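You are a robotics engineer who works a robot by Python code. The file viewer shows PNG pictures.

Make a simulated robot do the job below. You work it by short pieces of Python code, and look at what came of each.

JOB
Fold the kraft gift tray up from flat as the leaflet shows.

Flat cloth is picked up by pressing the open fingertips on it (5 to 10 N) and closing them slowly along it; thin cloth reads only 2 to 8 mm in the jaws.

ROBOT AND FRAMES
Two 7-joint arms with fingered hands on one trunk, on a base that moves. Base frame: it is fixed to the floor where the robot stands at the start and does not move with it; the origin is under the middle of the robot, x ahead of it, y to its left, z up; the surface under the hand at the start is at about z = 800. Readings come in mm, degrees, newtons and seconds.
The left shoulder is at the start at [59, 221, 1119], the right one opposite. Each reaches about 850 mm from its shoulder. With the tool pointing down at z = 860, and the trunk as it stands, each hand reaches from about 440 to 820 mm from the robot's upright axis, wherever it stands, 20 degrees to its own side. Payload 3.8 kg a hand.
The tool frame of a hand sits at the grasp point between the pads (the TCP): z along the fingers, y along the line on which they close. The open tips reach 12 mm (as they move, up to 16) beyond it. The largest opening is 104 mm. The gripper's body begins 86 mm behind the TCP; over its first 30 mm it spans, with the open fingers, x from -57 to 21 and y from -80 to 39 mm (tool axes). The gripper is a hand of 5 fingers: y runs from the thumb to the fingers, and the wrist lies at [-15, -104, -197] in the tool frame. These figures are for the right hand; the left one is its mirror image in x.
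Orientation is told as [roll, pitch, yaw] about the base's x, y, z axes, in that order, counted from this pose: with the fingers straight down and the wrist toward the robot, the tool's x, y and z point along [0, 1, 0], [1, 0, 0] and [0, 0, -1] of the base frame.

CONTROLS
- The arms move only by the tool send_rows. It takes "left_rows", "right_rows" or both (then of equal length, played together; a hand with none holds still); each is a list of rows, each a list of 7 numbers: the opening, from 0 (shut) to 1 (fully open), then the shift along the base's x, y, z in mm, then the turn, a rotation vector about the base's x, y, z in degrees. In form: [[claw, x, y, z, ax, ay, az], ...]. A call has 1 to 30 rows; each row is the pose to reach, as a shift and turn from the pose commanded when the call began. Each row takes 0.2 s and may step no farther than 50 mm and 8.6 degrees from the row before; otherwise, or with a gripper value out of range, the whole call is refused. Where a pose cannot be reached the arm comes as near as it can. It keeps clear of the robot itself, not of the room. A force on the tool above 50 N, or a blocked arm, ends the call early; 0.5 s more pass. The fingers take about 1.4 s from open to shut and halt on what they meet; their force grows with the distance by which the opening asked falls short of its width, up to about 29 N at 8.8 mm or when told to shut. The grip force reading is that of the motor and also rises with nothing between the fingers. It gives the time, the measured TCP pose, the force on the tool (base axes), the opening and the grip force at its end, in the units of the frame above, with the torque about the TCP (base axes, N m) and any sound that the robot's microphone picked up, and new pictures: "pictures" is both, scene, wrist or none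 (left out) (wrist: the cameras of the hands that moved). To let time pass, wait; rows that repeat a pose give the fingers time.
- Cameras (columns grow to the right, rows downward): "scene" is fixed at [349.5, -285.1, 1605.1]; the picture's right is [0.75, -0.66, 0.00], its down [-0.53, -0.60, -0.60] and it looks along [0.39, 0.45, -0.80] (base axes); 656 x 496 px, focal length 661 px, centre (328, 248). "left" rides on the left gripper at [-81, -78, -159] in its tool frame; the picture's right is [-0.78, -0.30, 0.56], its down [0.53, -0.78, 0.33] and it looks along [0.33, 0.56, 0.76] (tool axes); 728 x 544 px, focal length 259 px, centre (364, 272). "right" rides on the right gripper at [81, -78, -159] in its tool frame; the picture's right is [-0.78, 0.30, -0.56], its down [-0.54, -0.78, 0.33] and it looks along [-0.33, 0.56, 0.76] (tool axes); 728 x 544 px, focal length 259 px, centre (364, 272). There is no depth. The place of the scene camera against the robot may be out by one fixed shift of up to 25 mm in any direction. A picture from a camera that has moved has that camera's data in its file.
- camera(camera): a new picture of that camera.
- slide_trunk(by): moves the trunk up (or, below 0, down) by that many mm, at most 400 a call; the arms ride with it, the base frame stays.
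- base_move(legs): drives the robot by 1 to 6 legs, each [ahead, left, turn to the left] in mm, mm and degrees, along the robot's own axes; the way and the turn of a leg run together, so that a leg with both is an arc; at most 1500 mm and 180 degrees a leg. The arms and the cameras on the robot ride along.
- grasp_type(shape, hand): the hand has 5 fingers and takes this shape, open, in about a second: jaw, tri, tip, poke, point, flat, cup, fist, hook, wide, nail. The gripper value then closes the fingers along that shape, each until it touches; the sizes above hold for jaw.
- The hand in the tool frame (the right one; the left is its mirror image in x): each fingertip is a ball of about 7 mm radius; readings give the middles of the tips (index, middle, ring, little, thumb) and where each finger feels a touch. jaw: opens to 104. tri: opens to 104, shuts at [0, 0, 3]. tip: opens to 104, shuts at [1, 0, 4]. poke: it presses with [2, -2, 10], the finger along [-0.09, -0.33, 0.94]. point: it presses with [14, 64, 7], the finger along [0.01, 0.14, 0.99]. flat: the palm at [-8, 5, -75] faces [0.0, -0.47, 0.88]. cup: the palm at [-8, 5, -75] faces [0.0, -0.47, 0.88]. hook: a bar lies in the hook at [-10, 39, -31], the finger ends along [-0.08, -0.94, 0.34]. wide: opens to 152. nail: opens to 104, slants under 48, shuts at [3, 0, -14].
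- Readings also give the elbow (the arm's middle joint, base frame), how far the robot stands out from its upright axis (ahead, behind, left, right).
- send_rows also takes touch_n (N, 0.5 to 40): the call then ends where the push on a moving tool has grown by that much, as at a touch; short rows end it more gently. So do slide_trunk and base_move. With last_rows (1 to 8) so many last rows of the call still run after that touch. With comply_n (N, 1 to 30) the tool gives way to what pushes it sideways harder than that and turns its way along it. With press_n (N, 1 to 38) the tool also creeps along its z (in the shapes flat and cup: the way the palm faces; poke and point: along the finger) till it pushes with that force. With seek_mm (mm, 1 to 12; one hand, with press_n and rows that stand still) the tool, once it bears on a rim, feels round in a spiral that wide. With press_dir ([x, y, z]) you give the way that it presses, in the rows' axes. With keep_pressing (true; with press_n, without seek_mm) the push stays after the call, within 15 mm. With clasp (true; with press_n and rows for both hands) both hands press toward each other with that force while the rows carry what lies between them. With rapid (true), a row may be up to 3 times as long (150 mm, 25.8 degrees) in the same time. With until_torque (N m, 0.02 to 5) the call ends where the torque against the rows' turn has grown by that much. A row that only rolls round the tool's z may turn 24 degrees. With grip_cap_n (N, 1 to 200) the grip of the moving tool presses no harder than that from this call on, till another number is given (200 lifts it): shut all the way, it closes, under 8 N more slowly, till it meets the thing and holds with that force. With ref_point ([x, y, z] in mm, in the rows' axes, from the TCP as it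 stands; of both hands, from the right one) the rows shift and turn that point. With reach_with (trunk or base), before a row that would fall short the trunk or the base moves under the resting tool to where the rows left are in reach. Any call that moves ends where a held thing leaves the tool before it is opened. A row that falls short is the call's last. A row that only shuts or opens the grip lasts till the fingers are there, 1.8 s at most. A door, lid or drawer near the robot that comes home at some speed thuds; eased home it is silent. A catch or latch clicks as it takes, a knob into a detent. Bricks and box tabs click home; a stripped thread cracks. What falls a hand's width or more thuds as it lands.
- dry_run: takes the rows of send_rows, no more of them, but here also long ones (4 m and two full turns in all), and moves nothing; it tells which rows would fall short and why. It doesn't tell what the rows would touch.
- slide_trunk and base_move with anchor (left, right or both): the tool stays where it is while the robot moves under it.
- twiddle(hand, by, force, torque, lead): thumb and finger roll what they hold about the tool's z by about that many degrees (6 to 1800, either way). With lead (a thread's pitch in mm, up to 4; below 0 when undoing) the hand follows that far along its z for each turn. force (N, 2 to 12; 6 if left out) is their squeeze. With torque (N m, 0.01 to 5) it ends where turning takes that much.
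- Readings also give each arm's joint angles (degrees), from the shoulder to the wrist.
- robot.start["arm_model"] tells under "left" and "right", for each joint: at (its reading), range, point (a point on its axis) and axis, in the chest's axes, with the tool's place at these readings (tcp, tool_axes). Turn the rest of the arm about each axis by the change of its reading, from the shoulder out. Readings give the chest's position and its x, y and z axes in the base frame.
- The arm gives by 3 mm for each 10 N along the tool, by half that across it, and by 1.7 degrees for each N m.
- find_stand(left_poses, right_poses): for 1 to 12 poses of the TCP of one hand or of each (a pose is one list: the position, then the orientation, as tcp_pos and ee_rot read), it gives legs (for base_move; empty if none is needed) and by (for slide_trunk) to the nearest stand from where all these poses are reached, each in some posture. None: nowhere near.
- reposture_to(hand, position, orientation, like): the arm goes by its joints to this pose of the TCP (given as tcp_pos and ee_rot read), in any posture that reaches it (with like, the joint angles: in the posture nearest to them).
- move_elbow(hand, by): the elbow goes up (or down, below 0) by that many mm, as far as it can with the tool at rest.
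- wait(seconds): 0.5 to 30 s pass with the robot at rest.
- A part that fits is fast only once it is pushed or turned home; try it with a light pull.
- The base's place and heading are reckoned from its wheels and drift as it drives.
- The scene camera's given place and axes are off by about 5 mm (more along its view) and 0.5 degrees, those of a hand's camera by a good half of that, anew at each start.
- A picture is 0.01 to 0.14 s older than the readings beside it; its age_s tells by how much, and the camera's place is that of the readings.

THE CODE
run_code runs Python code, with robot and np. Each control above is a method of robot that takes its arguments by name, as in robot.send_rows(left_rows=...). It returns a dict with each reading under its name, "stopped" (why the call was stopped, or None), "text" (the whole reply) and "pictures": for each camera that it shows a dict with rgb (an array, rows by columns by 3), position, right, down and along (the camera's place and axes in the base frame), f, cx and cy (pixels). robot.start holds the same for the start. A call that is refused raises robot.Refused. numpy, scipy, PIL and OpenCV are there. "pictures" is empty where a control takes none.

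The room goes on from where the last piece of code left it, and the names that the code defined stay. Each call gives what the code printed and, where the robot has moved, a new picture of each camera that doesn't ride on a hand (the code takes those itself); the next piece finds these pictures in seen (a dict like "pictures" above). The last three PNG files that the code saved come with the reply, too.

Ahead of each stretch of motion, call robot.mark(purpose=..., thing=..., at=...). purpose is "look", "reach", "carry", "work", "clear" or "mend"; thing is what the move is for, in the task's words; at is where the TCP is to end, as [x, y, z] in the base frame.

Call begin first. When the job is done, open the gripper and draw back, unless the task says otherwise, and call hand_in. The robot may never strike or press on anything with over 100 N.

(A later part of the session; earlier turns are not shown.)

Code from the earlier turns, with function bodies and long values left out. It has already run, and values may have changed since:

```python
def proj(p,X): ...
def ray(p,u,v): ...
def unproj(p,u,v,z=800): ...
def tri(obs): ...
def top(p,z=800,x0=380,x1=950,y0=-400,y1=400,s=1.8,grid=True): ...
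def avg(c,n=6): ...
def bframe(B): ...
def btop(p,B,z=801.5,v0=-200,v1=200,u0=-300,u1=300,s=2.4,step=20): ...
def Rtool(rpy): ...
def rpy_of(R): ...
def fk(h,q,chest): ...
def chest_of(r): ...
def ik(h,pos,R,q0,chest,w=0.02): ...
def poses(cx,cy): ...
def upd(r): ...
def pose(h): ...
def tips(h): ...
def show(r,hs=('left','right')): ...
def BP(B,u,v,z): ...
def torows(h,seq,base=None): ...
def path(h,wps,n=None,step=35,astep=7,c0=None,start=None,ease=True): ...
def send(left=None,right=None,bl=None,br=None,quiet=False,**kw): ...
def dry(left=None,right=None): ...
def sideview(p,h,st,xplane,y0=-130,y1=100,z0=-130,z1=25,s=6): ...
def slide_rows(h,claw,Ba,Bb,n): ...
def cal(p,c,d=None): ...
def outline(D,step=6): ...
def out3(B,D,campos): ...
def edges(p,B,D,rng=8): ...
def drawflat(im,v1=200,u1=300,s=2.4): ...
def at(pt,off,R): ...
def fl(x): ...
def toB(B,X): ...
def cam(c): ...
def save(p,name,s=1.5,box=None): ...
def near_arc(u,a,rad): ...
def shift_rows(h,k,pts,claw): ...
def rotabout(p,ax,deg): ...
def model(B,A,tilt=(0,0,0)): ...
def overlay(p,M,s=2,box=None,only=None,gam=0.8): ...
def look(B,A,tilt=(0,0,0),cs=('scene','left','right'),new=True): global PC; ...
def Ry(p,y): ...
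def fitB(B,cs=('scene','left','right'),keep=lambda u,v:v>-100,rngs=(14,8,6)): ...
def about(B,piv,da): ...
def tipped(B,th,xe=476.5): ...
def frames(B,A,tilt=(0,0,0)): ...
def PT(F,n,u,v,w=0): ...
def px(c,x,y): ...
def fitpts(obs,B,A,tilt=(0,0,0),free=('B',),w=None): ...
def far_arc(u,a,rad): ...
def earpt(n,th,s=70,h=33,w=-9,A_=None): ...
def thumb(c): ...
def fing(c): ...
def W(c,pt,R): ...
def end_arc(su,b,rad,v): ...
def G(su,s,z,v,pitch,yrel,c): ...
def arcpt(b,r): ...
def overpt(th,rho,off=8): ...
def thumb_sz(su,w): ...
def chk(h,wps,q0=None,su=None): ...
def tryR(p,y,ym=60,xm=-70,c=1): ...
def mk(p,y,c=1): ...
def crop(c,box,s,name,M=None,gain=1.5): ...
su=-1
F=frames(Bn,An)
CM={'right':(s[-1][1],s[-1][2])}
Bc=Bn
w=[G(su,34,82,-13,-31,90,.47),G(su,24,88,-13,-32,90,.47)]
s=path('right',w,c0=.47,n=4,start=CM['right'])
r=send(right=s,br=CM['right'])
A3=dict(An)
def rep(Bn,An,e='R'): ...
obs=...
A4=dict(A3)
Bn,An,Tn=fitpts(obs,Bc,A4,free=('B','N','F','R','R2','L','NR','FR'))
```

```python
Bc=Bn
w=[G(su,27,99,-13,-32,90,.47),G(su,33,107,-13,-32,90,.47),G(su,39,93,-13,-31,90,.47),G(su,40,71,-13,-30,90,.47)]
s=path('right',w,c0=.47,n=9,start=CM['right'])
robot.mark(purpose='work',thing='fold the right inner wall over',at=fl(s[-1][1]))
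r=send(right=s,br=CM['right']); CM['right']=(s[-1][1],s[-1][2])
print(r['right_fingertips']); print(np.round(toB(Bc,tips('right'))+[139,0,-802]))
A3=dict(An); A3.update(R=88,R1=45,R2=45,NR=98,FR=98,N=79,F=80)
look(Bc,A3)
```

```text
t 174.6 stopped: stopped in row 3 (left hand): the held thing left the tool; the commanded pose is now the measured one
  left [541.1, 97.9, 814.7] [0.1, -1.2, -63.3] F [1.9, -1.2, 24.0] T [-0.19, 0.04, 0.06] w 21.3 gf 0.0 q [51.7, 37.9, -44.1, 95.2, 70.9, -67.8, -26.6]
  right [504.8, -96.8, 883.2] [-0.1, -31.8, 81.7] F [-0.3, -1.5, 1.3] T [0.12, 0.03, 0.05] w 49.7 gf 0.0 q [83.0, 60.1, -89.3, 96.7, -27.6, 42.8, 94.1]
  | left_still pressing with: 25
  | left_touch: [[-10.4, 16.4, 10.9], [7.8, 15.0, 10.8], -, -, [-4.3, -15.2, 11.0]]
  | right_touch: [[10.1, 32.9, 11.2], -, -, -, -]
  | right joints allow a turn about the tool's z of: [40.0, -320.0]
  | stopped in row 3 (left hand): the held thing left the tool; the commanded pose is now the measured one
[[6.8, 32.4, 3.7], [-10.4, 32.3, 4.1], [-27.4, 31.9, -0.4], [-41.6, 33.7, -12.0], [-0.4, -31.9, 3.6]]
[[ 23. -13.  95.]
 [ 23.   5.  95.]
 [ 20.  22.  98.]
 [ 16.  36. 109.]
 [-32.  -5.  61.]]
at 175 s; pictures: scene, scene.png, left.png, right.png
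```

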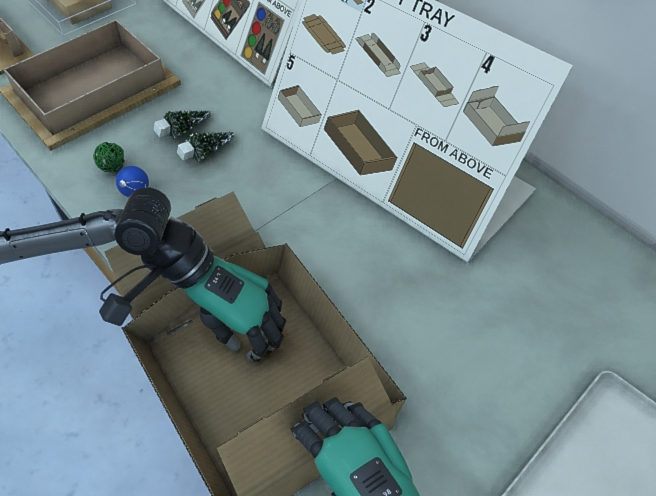

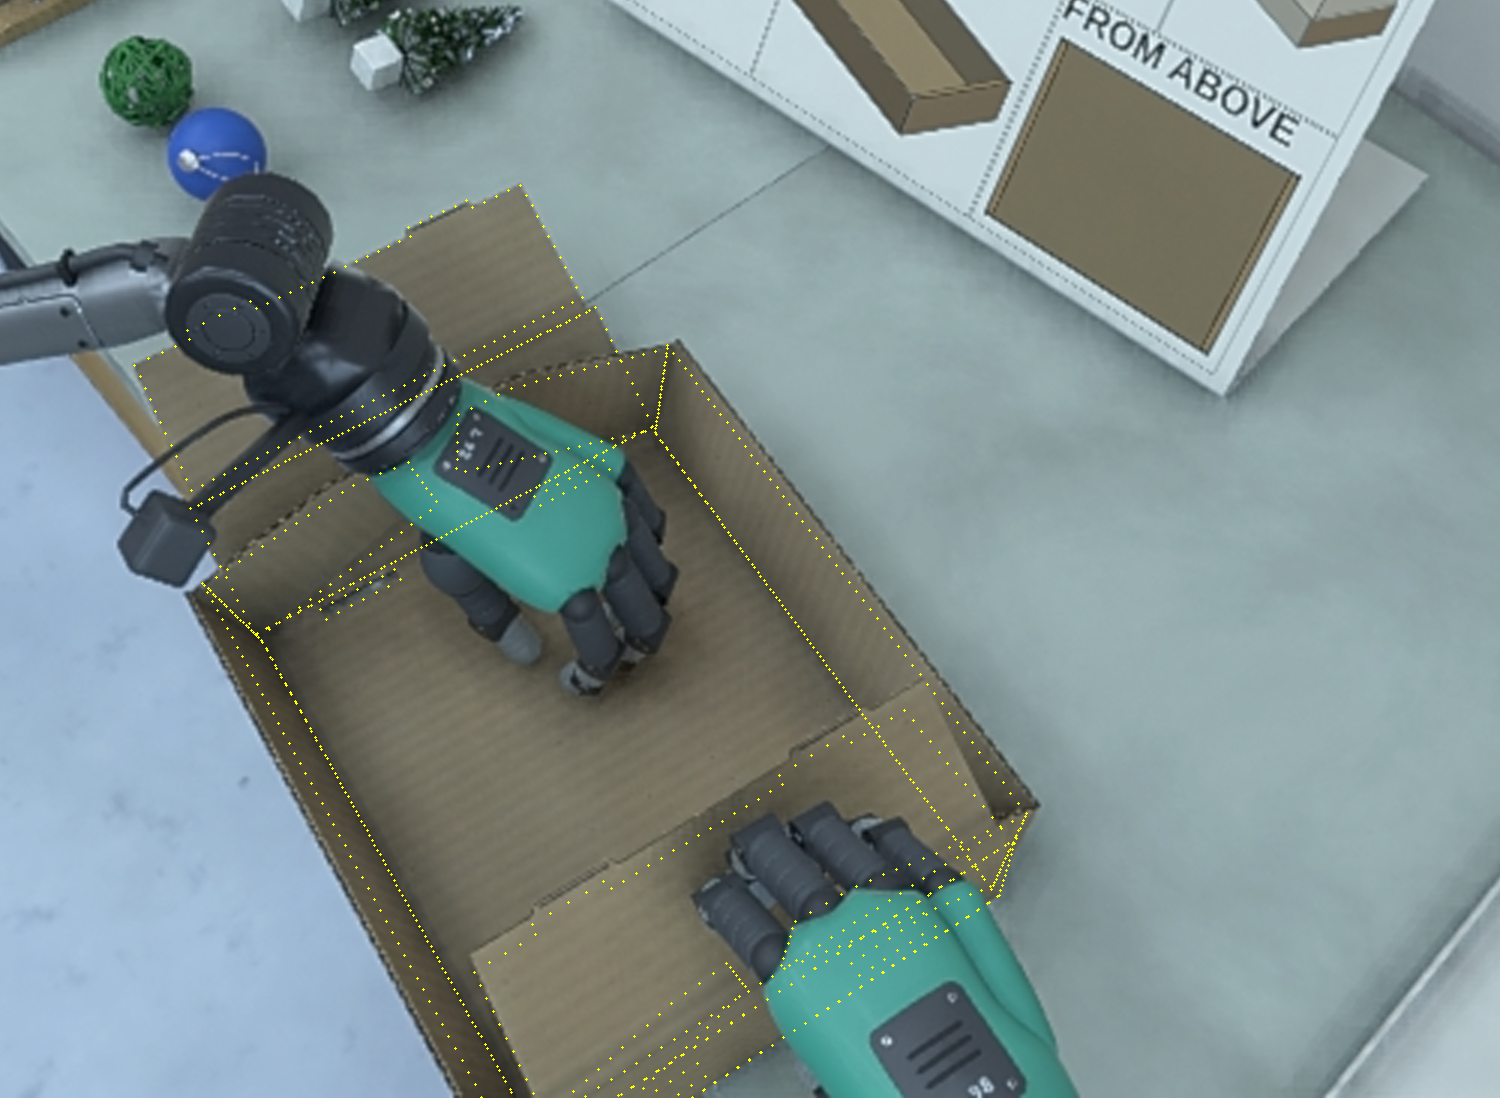

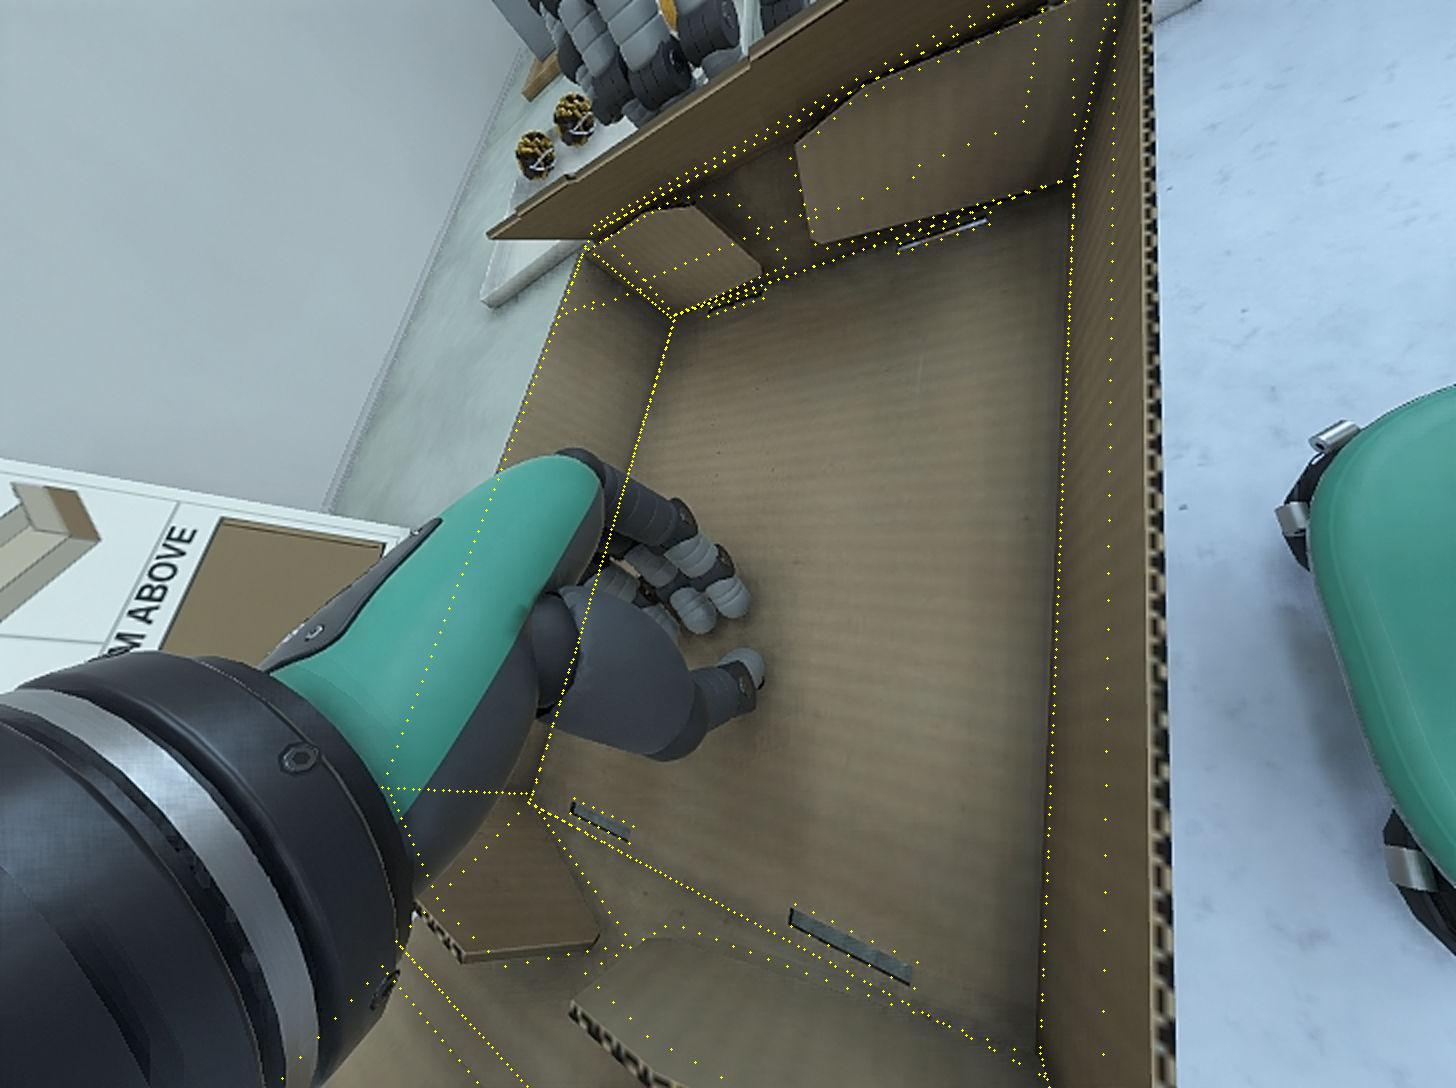

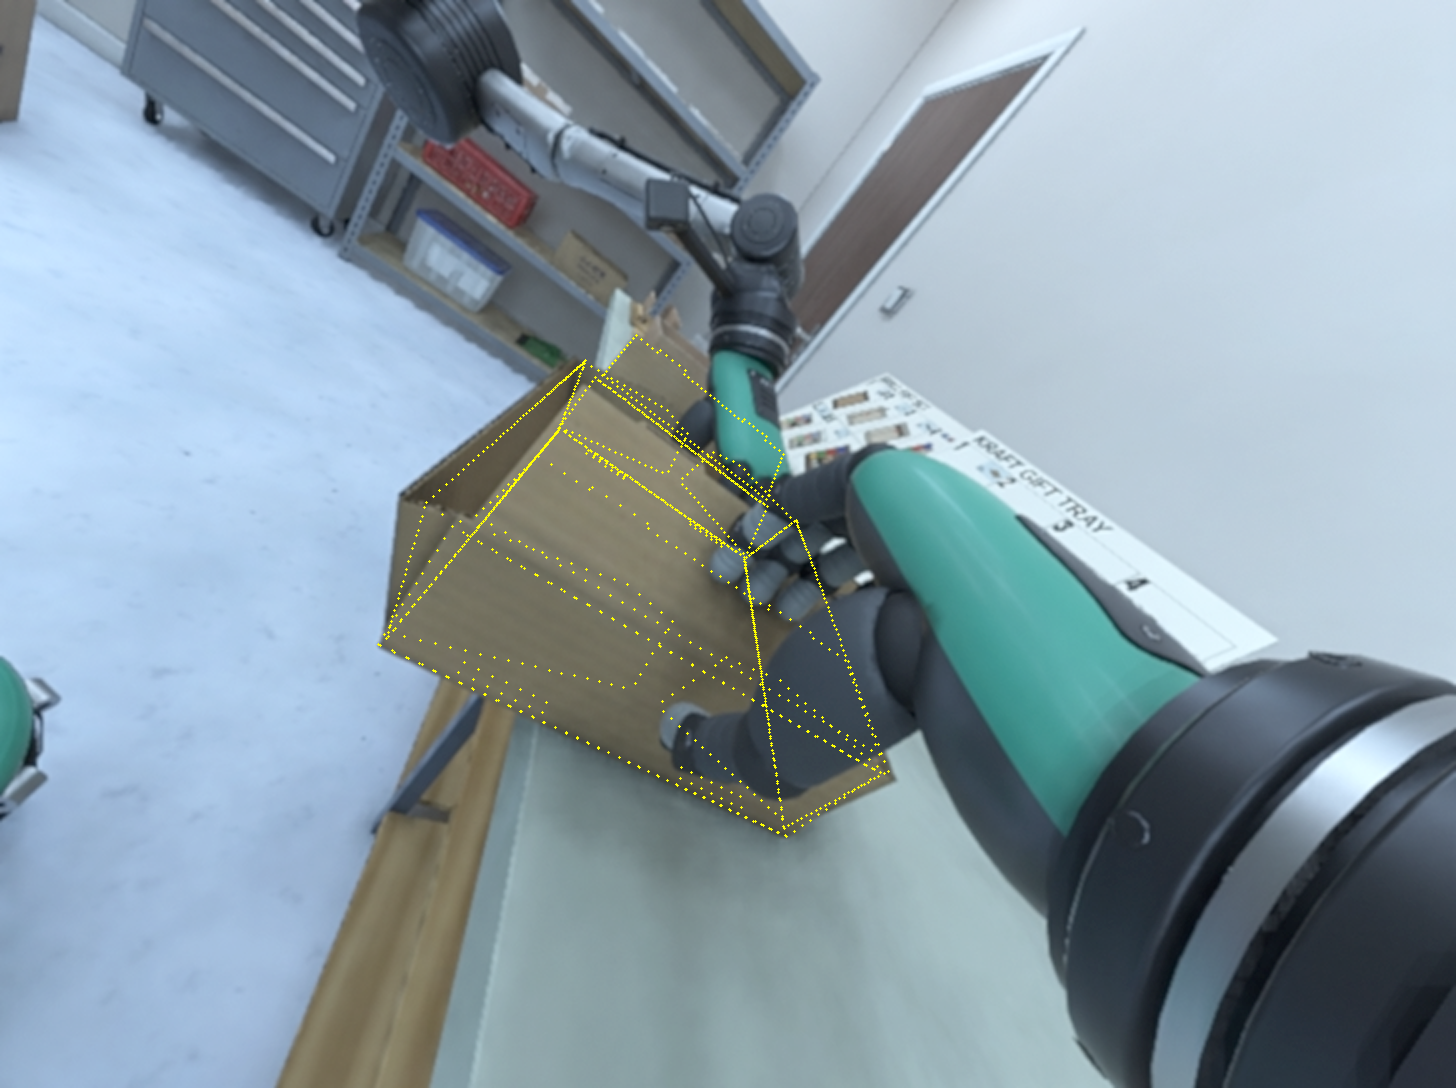

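```python
w=[G(su,33,107,-13,-32,90,.47),G(su,39,93,-13,-31,90,.47),G(su,40,71,-13,-30,90,.47)]
s=path('right',w,c0=.47,n=8)
robot.mark(purpose='work',thing='fold the right inner wall over',at=fl(s[-1][1]))
r=send(right=s); CM['right']=(s[-1][1],s[-1][2])
print(r['right_fingertips']); print(np.round(toB(Bc,tips('right'))+[139,0,-802]))
look(Bc,A3)
```

```text
t 176.8 stopped: None
  left [539.7, 98.6, 816.1] [0.1, -0.6, -63.5] F [2.6, -5.5, 26.1] T [0.15, 0.23, 0.02] w 23.2 gf 0.1 q [52.2, 37.7, -44.4, 95.3, 70.5, -68.5, -26.2]
  right [505.7, -77.7, 862.1] [-0.2, -30.7, 81.9] F [0.1, 0.8, 6.4] T [0.25, -0.12, 0.0] w 50.1 gf 0.0 q [81.9, 56.8, -90.4, 95.5, -29.6, 40.1, 94.4]
  | left_still pressing with: 25
  | left_touch: [[-9.5, 24.9, 12.8], -, -, -, [-3.9, -28.1, 13.1]]
  | right_touch: [[6.2, 28.8, 10.1], [-10.5, 33.8, 11.4], -, -, -]
  | right joints allow a turn about the tool's z of: [50.0, -360.0]
[[5.9, 31.7, 4.2], [-11.7, 34.7, 4.7], [-27.4, 31.9, -0.4], [-41.6, 33.7, -12.0], [-0.4, -31.9, 3.6]]
[[ 42. -14.  73.]
 [ 45.   4.  74.]
 [ 40.  20.  77.]
 [ 35.  34.  88.]
 [-13.  -7.  41.]]
at 177 s; pictures: scene, scene.png, left.png, right.png
```

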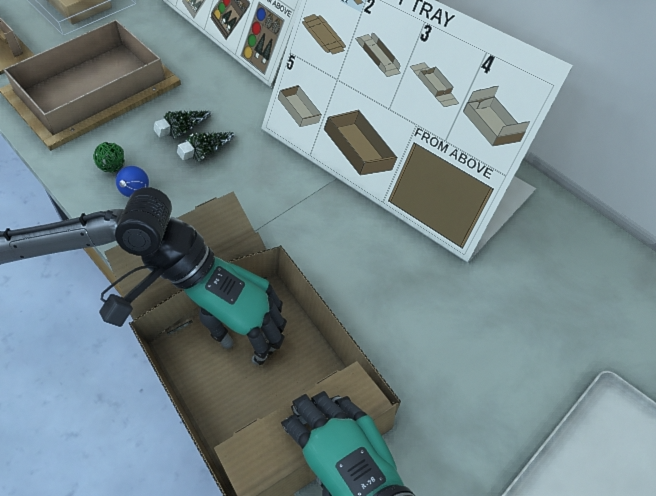

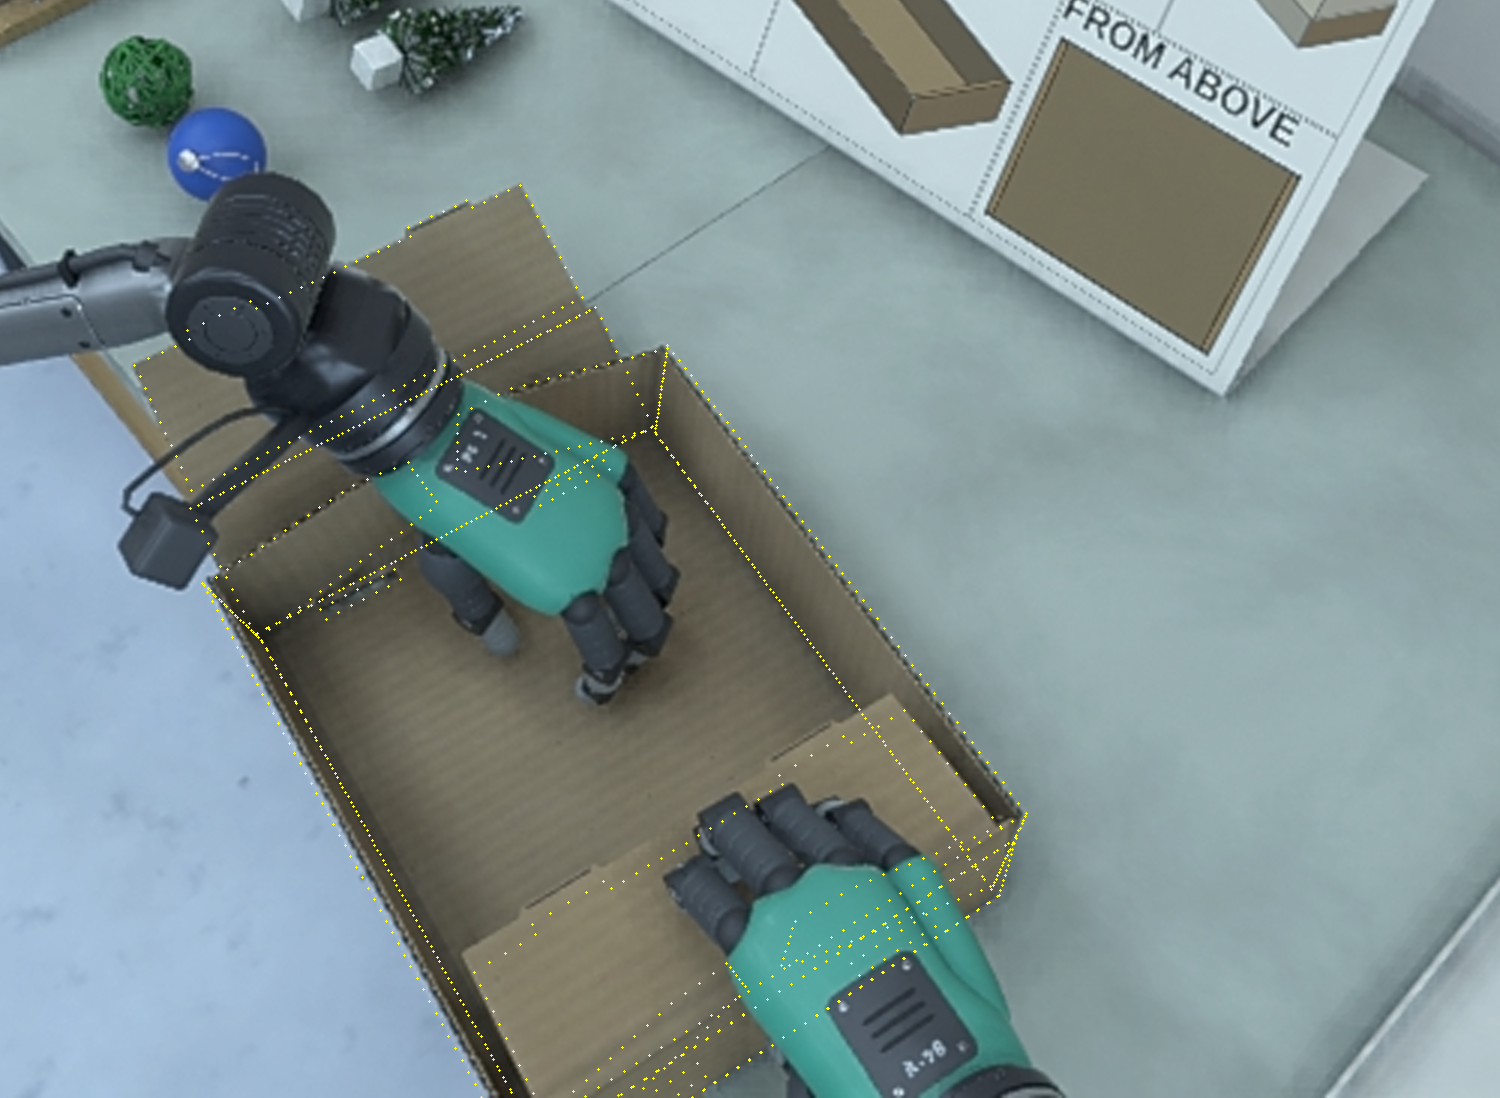

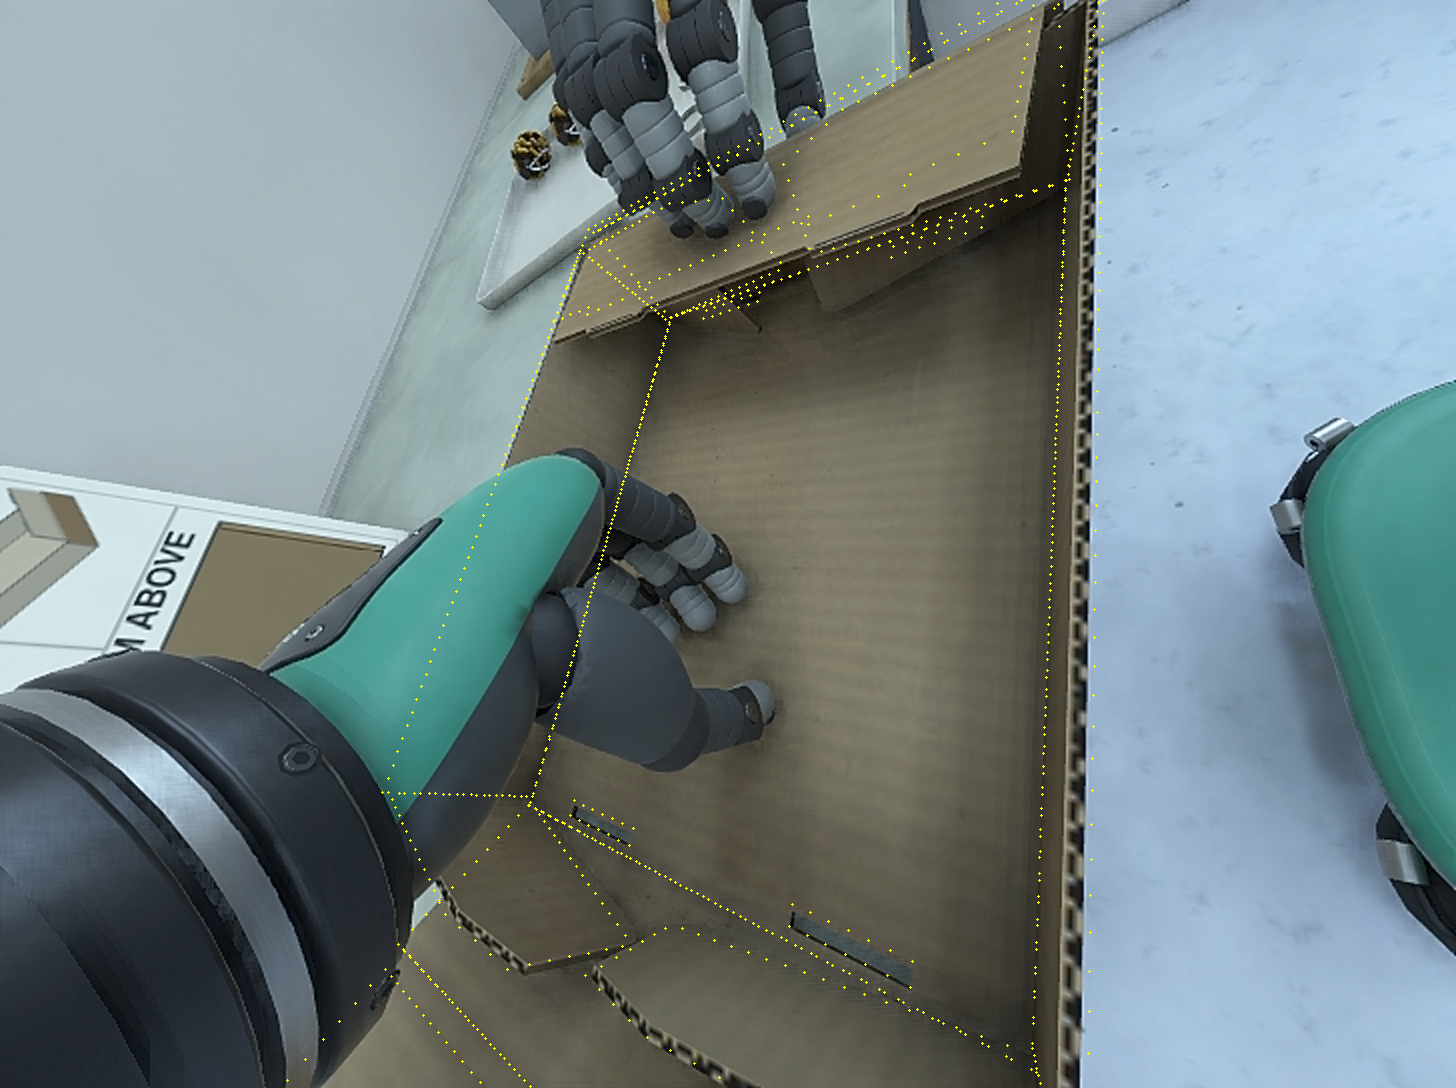

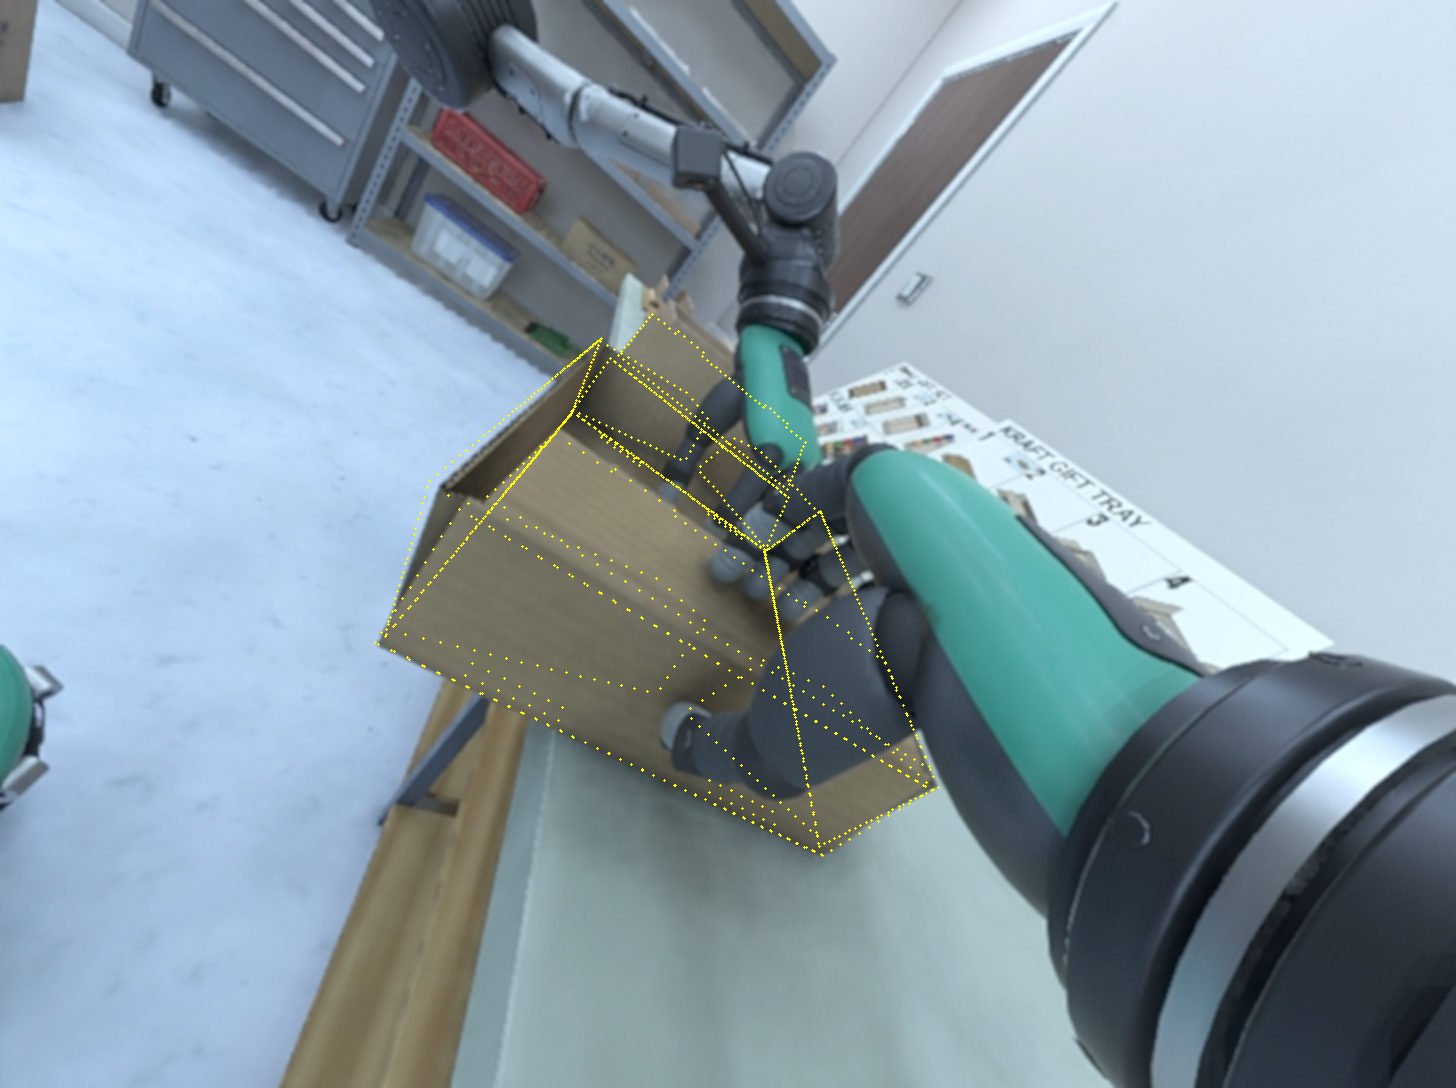

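```python
obs=[('scene','F',-135,164.2,1021,814),('scene','F',135,164.2,663,349),('scene','N',135,-164.2,208,579),('scene','R2',-269,95.4,891,694),('scene','R2',-269,-95.4,463,952),
('left','R2',-269,95.4,555,342),('left','R2',-269,-95.4,1018,172),('left','FR',-230,106,760,330),('left','NR',-230,-106,830,313),
('right','N',-135,-164.2,441,487),('right','N',135,-164.2,605,343),('right','R',-139,-102.5,378,645),('right','R',-202,-102.5,465,497),('right','R',-139,102.5,822,855),('right','F',-135,164.2,935,787),('right','R2',-269,-95.4,565,428),
('left','floor',132,-36,792,919),('left','floor',132,-73,909,980),('scene','L2',269,95.4,520,184)]
A4=dict(A3); A4.update(R1=45,NR=115,FR=115)
Bn,An,Tn=fitpts(obs,Bc,A4,free=('B','N','F','R','R2','L','NR','FR'))
rep(Bn,An)
crop('left',(220,0,600,200),4,'b.png',gain=2)
crop('left',(220,0,600,200),4,'c.png',model(Bn,An),gain=2)
```

```text
B [531.5  46.5  -8.3] A {'N': 82.1, 'F': 82.6, 'FR': 116.2, 'NR': 118.4, 'FL': 79.0, 'NL': 86.0, 'L': 40.1, 'R': 96.1, 'R1': 45.0, 'R2': 38.8} tilt [0 0 0] rms 0.74 max 2.5
NR [[4.0, -110.0, 60.0], [39.0, -46.0, 64.0], [50.0, -23.0, 56.0], [49.0, -19.0, 16.0]]
FR [[4.0, 109.0, 60.0], [36.0, 44.0, 63.0], [47.0, 21.0, 56.0], [46.0, 18.0, 15.0]]
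h1 [7.0, 0.0, 63.0] h2,tip [[12.0, 0.0, 67.0], [72.0, 0.0, 67.0]] theta 89.8
at 177 s; pictures: b.png, c.png
```

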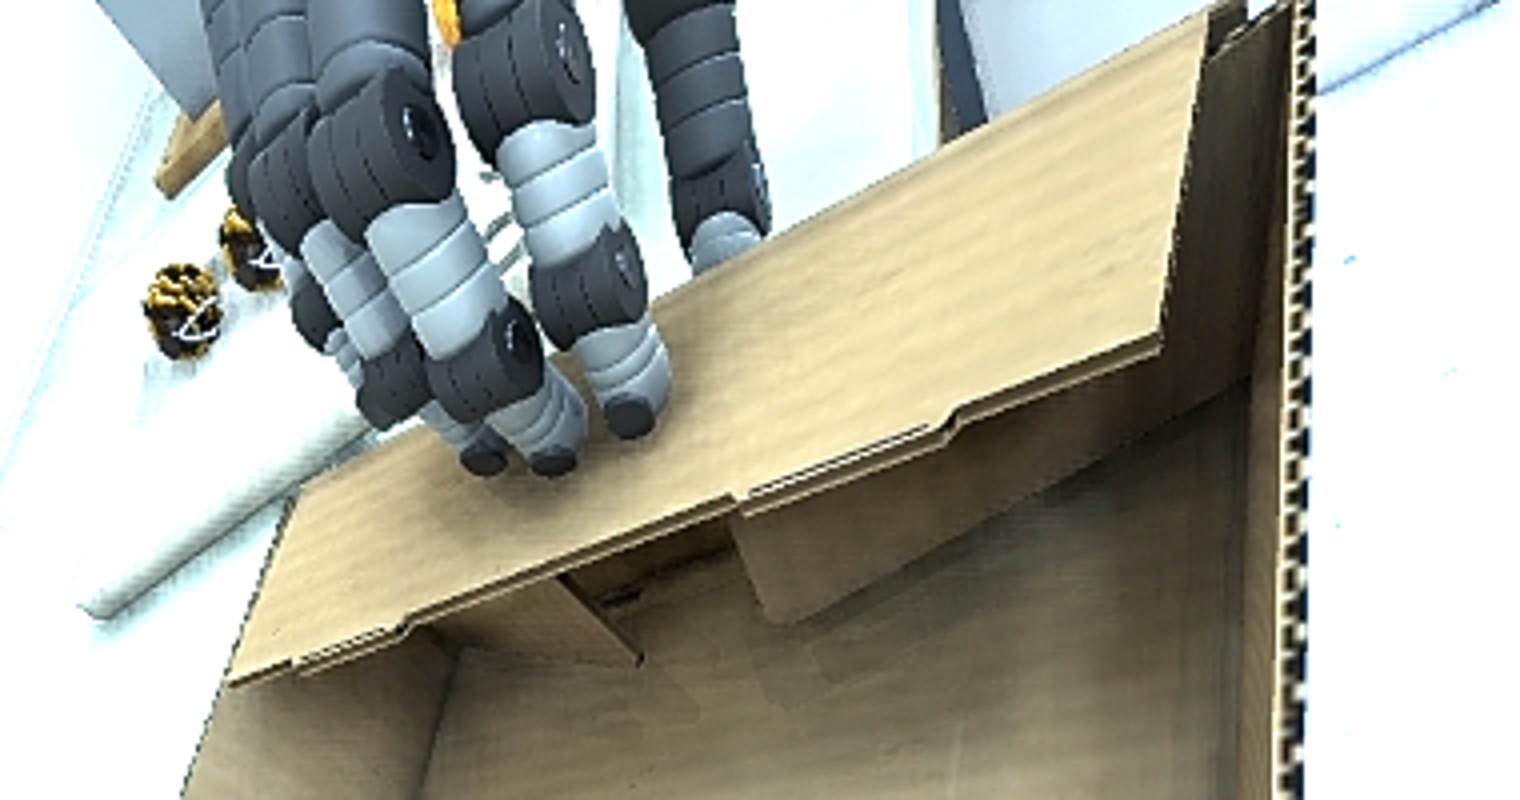

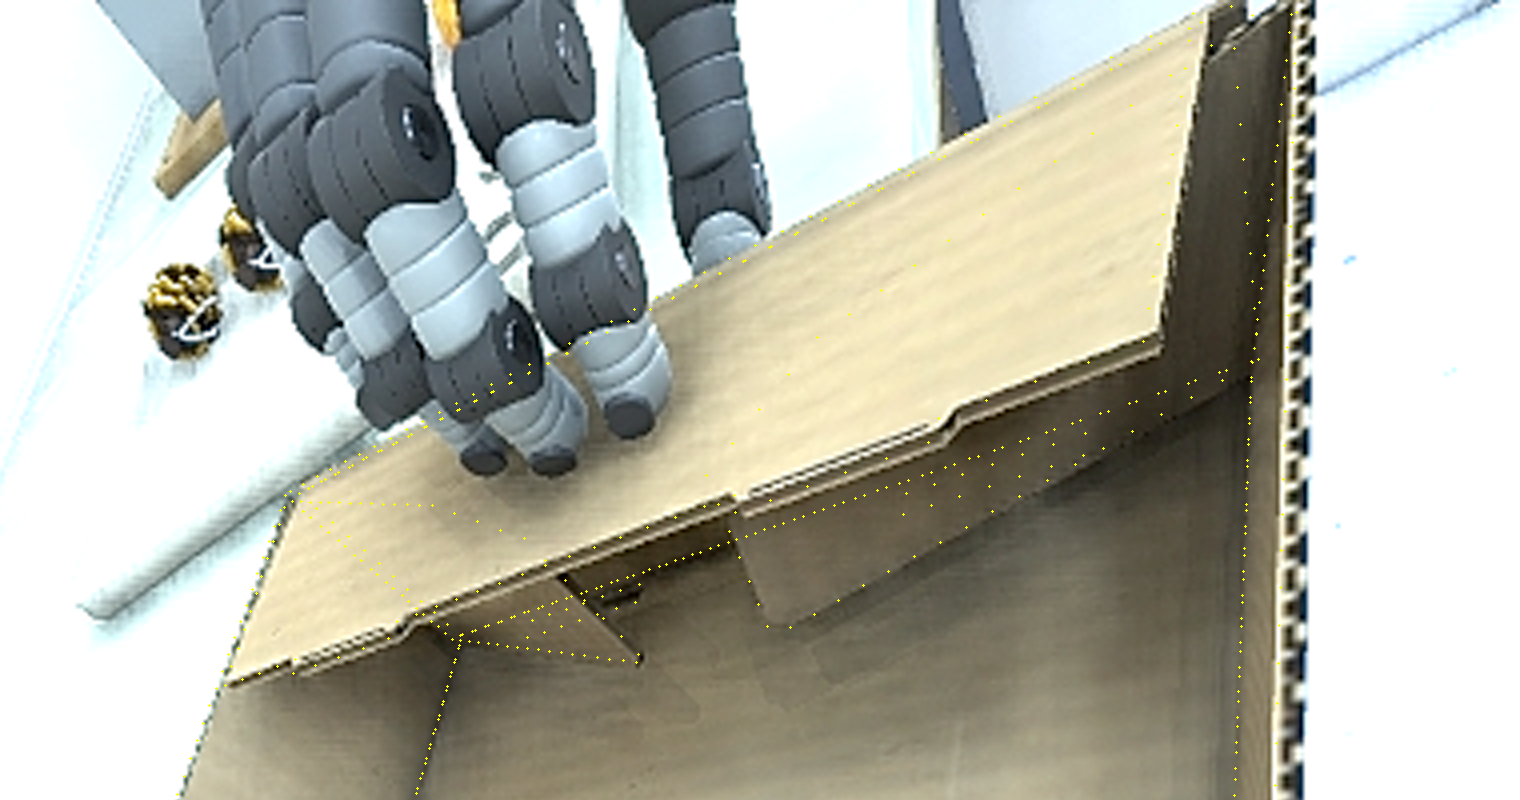

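```python
Bc=Bn
w=[G(su,34,69,-14,-30,90,.38),G(su,34,62,-14,-24.5,90,.335),G(su,32,51,-14,-15.5,90,.28)]
s=path('right',w,c0=.47,n=6,start=CM['right'],ease=False)
s=[(.47-(.47-.28)*f,p,R) for f,(c,p,R) in zip([.25,.45,.6,.72,.86,1],s)]
for x in s: print(round(x[0],3),np.round(toB(Bc,x[1]+x[2]@np.array(fing(x[0])))+[139,0,-802]),thumb_sz(su,x))
```

```text
0.422 [37. -8. 68.] [-15.  42.  -8.]
0.385 [36. -8. 64.] [-14.  42.  -8.]
0.356 [35. -8. 60.] [-13.  42.  -8.]
0.333 [34. -8. 57.] [-12.  41.  -8.]
0.307 [33. -8. 54.] [-11.  41.  -8.]
0.28 [32. -8. 51.] [-10.  40.  -8.]
at 177 s; pictures: none, as the robot has not moved
```

```python
s=[G(su,a,b,-14,p,90,c) for a,b,p,c in[(37.5,70,-30,.43),(34,69,-30,.385),(34,65,-27,.354),(34,60,-23,.323),(33,55,-19,.292),(31,50,-14,.26)]]
for x in s: print(round(x[0],3),thumb_sz(su,x))
robot.mark(purpose='work',thing='fold the right inner wall over the ears',at=fl(s[-1][1]))
r=send(right=s+[s[-1]],br=CM['right']); CM['right']=(s[-1][1],s[-1][2])
print(r['right_fingertips']); print(np.round(toB(Bc,tips('right'))+[139,0,-802]))
A3=dict(An); A3.update(R=88,R1=66,R2=66,NR=98,FR=98,N=87,F=87)
look(Bc,A3)
```

```text
0.43 [-14.  41.  -8.]
0.385 [-14.  43.  -8.]
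0.354 [-12.  43.  -8.]
0.323 [-11.  42.  -8.]
0.292 [-10.  42.  -8.]
0.26 [-10.  41.  -8.]
t 178.8 stopped: None
  left [537.8, 99.7, 814.0] [0.3, 0.0, -63.4] F [0.9, 1.4, 26.3] T [0.41, 0.32, 0.0] w 24.5 gf 0.1 q [52.3, 37.7, -44.6, 95.1, 70.3, -68.9, -26.2]
  right [504.7, -74.8, 859.0] [-0.4, -15.6, 81.7] F [0.0, -1.8, 19.0] T [0.58, 0.0, 0.02] w 38.6 gf 5.4 q [96.7, 52.7, -102.5, 97.8, -46.8, 39.1, 116.2]
  | left_still pressing with: 25
  | left_touch: [[-10.0, 19.9, 12.4], -, -, -, [-3.5, -23.6, 11.3]]
  | right_touch: [[8.7, 27.0, 11.3], [-10.1, 26.3, 11.9], [-31.4, 20.9, 8.2], -, [-0.2, -15.6, 4.2]]
  | right joints allow a turn about the tool's z of: [20.0, -320.0]
[[5.8, 27.2, 3.7], [-11.0, 27.7, 2.6], [-27.1, 22.4, 0.7], [-43.4, 24.1, -11.6], [0.4, -21.7, 2.1]]
[[ 42. -15.  61.]
 [ 42.   2.  62.]
 [ 37.  18.  63.]
 [ 35.  34.  75.]
 [ -5.  -9.  49.]]
at 179 s; pictures: scene, scene.png, left.png, right.png
```

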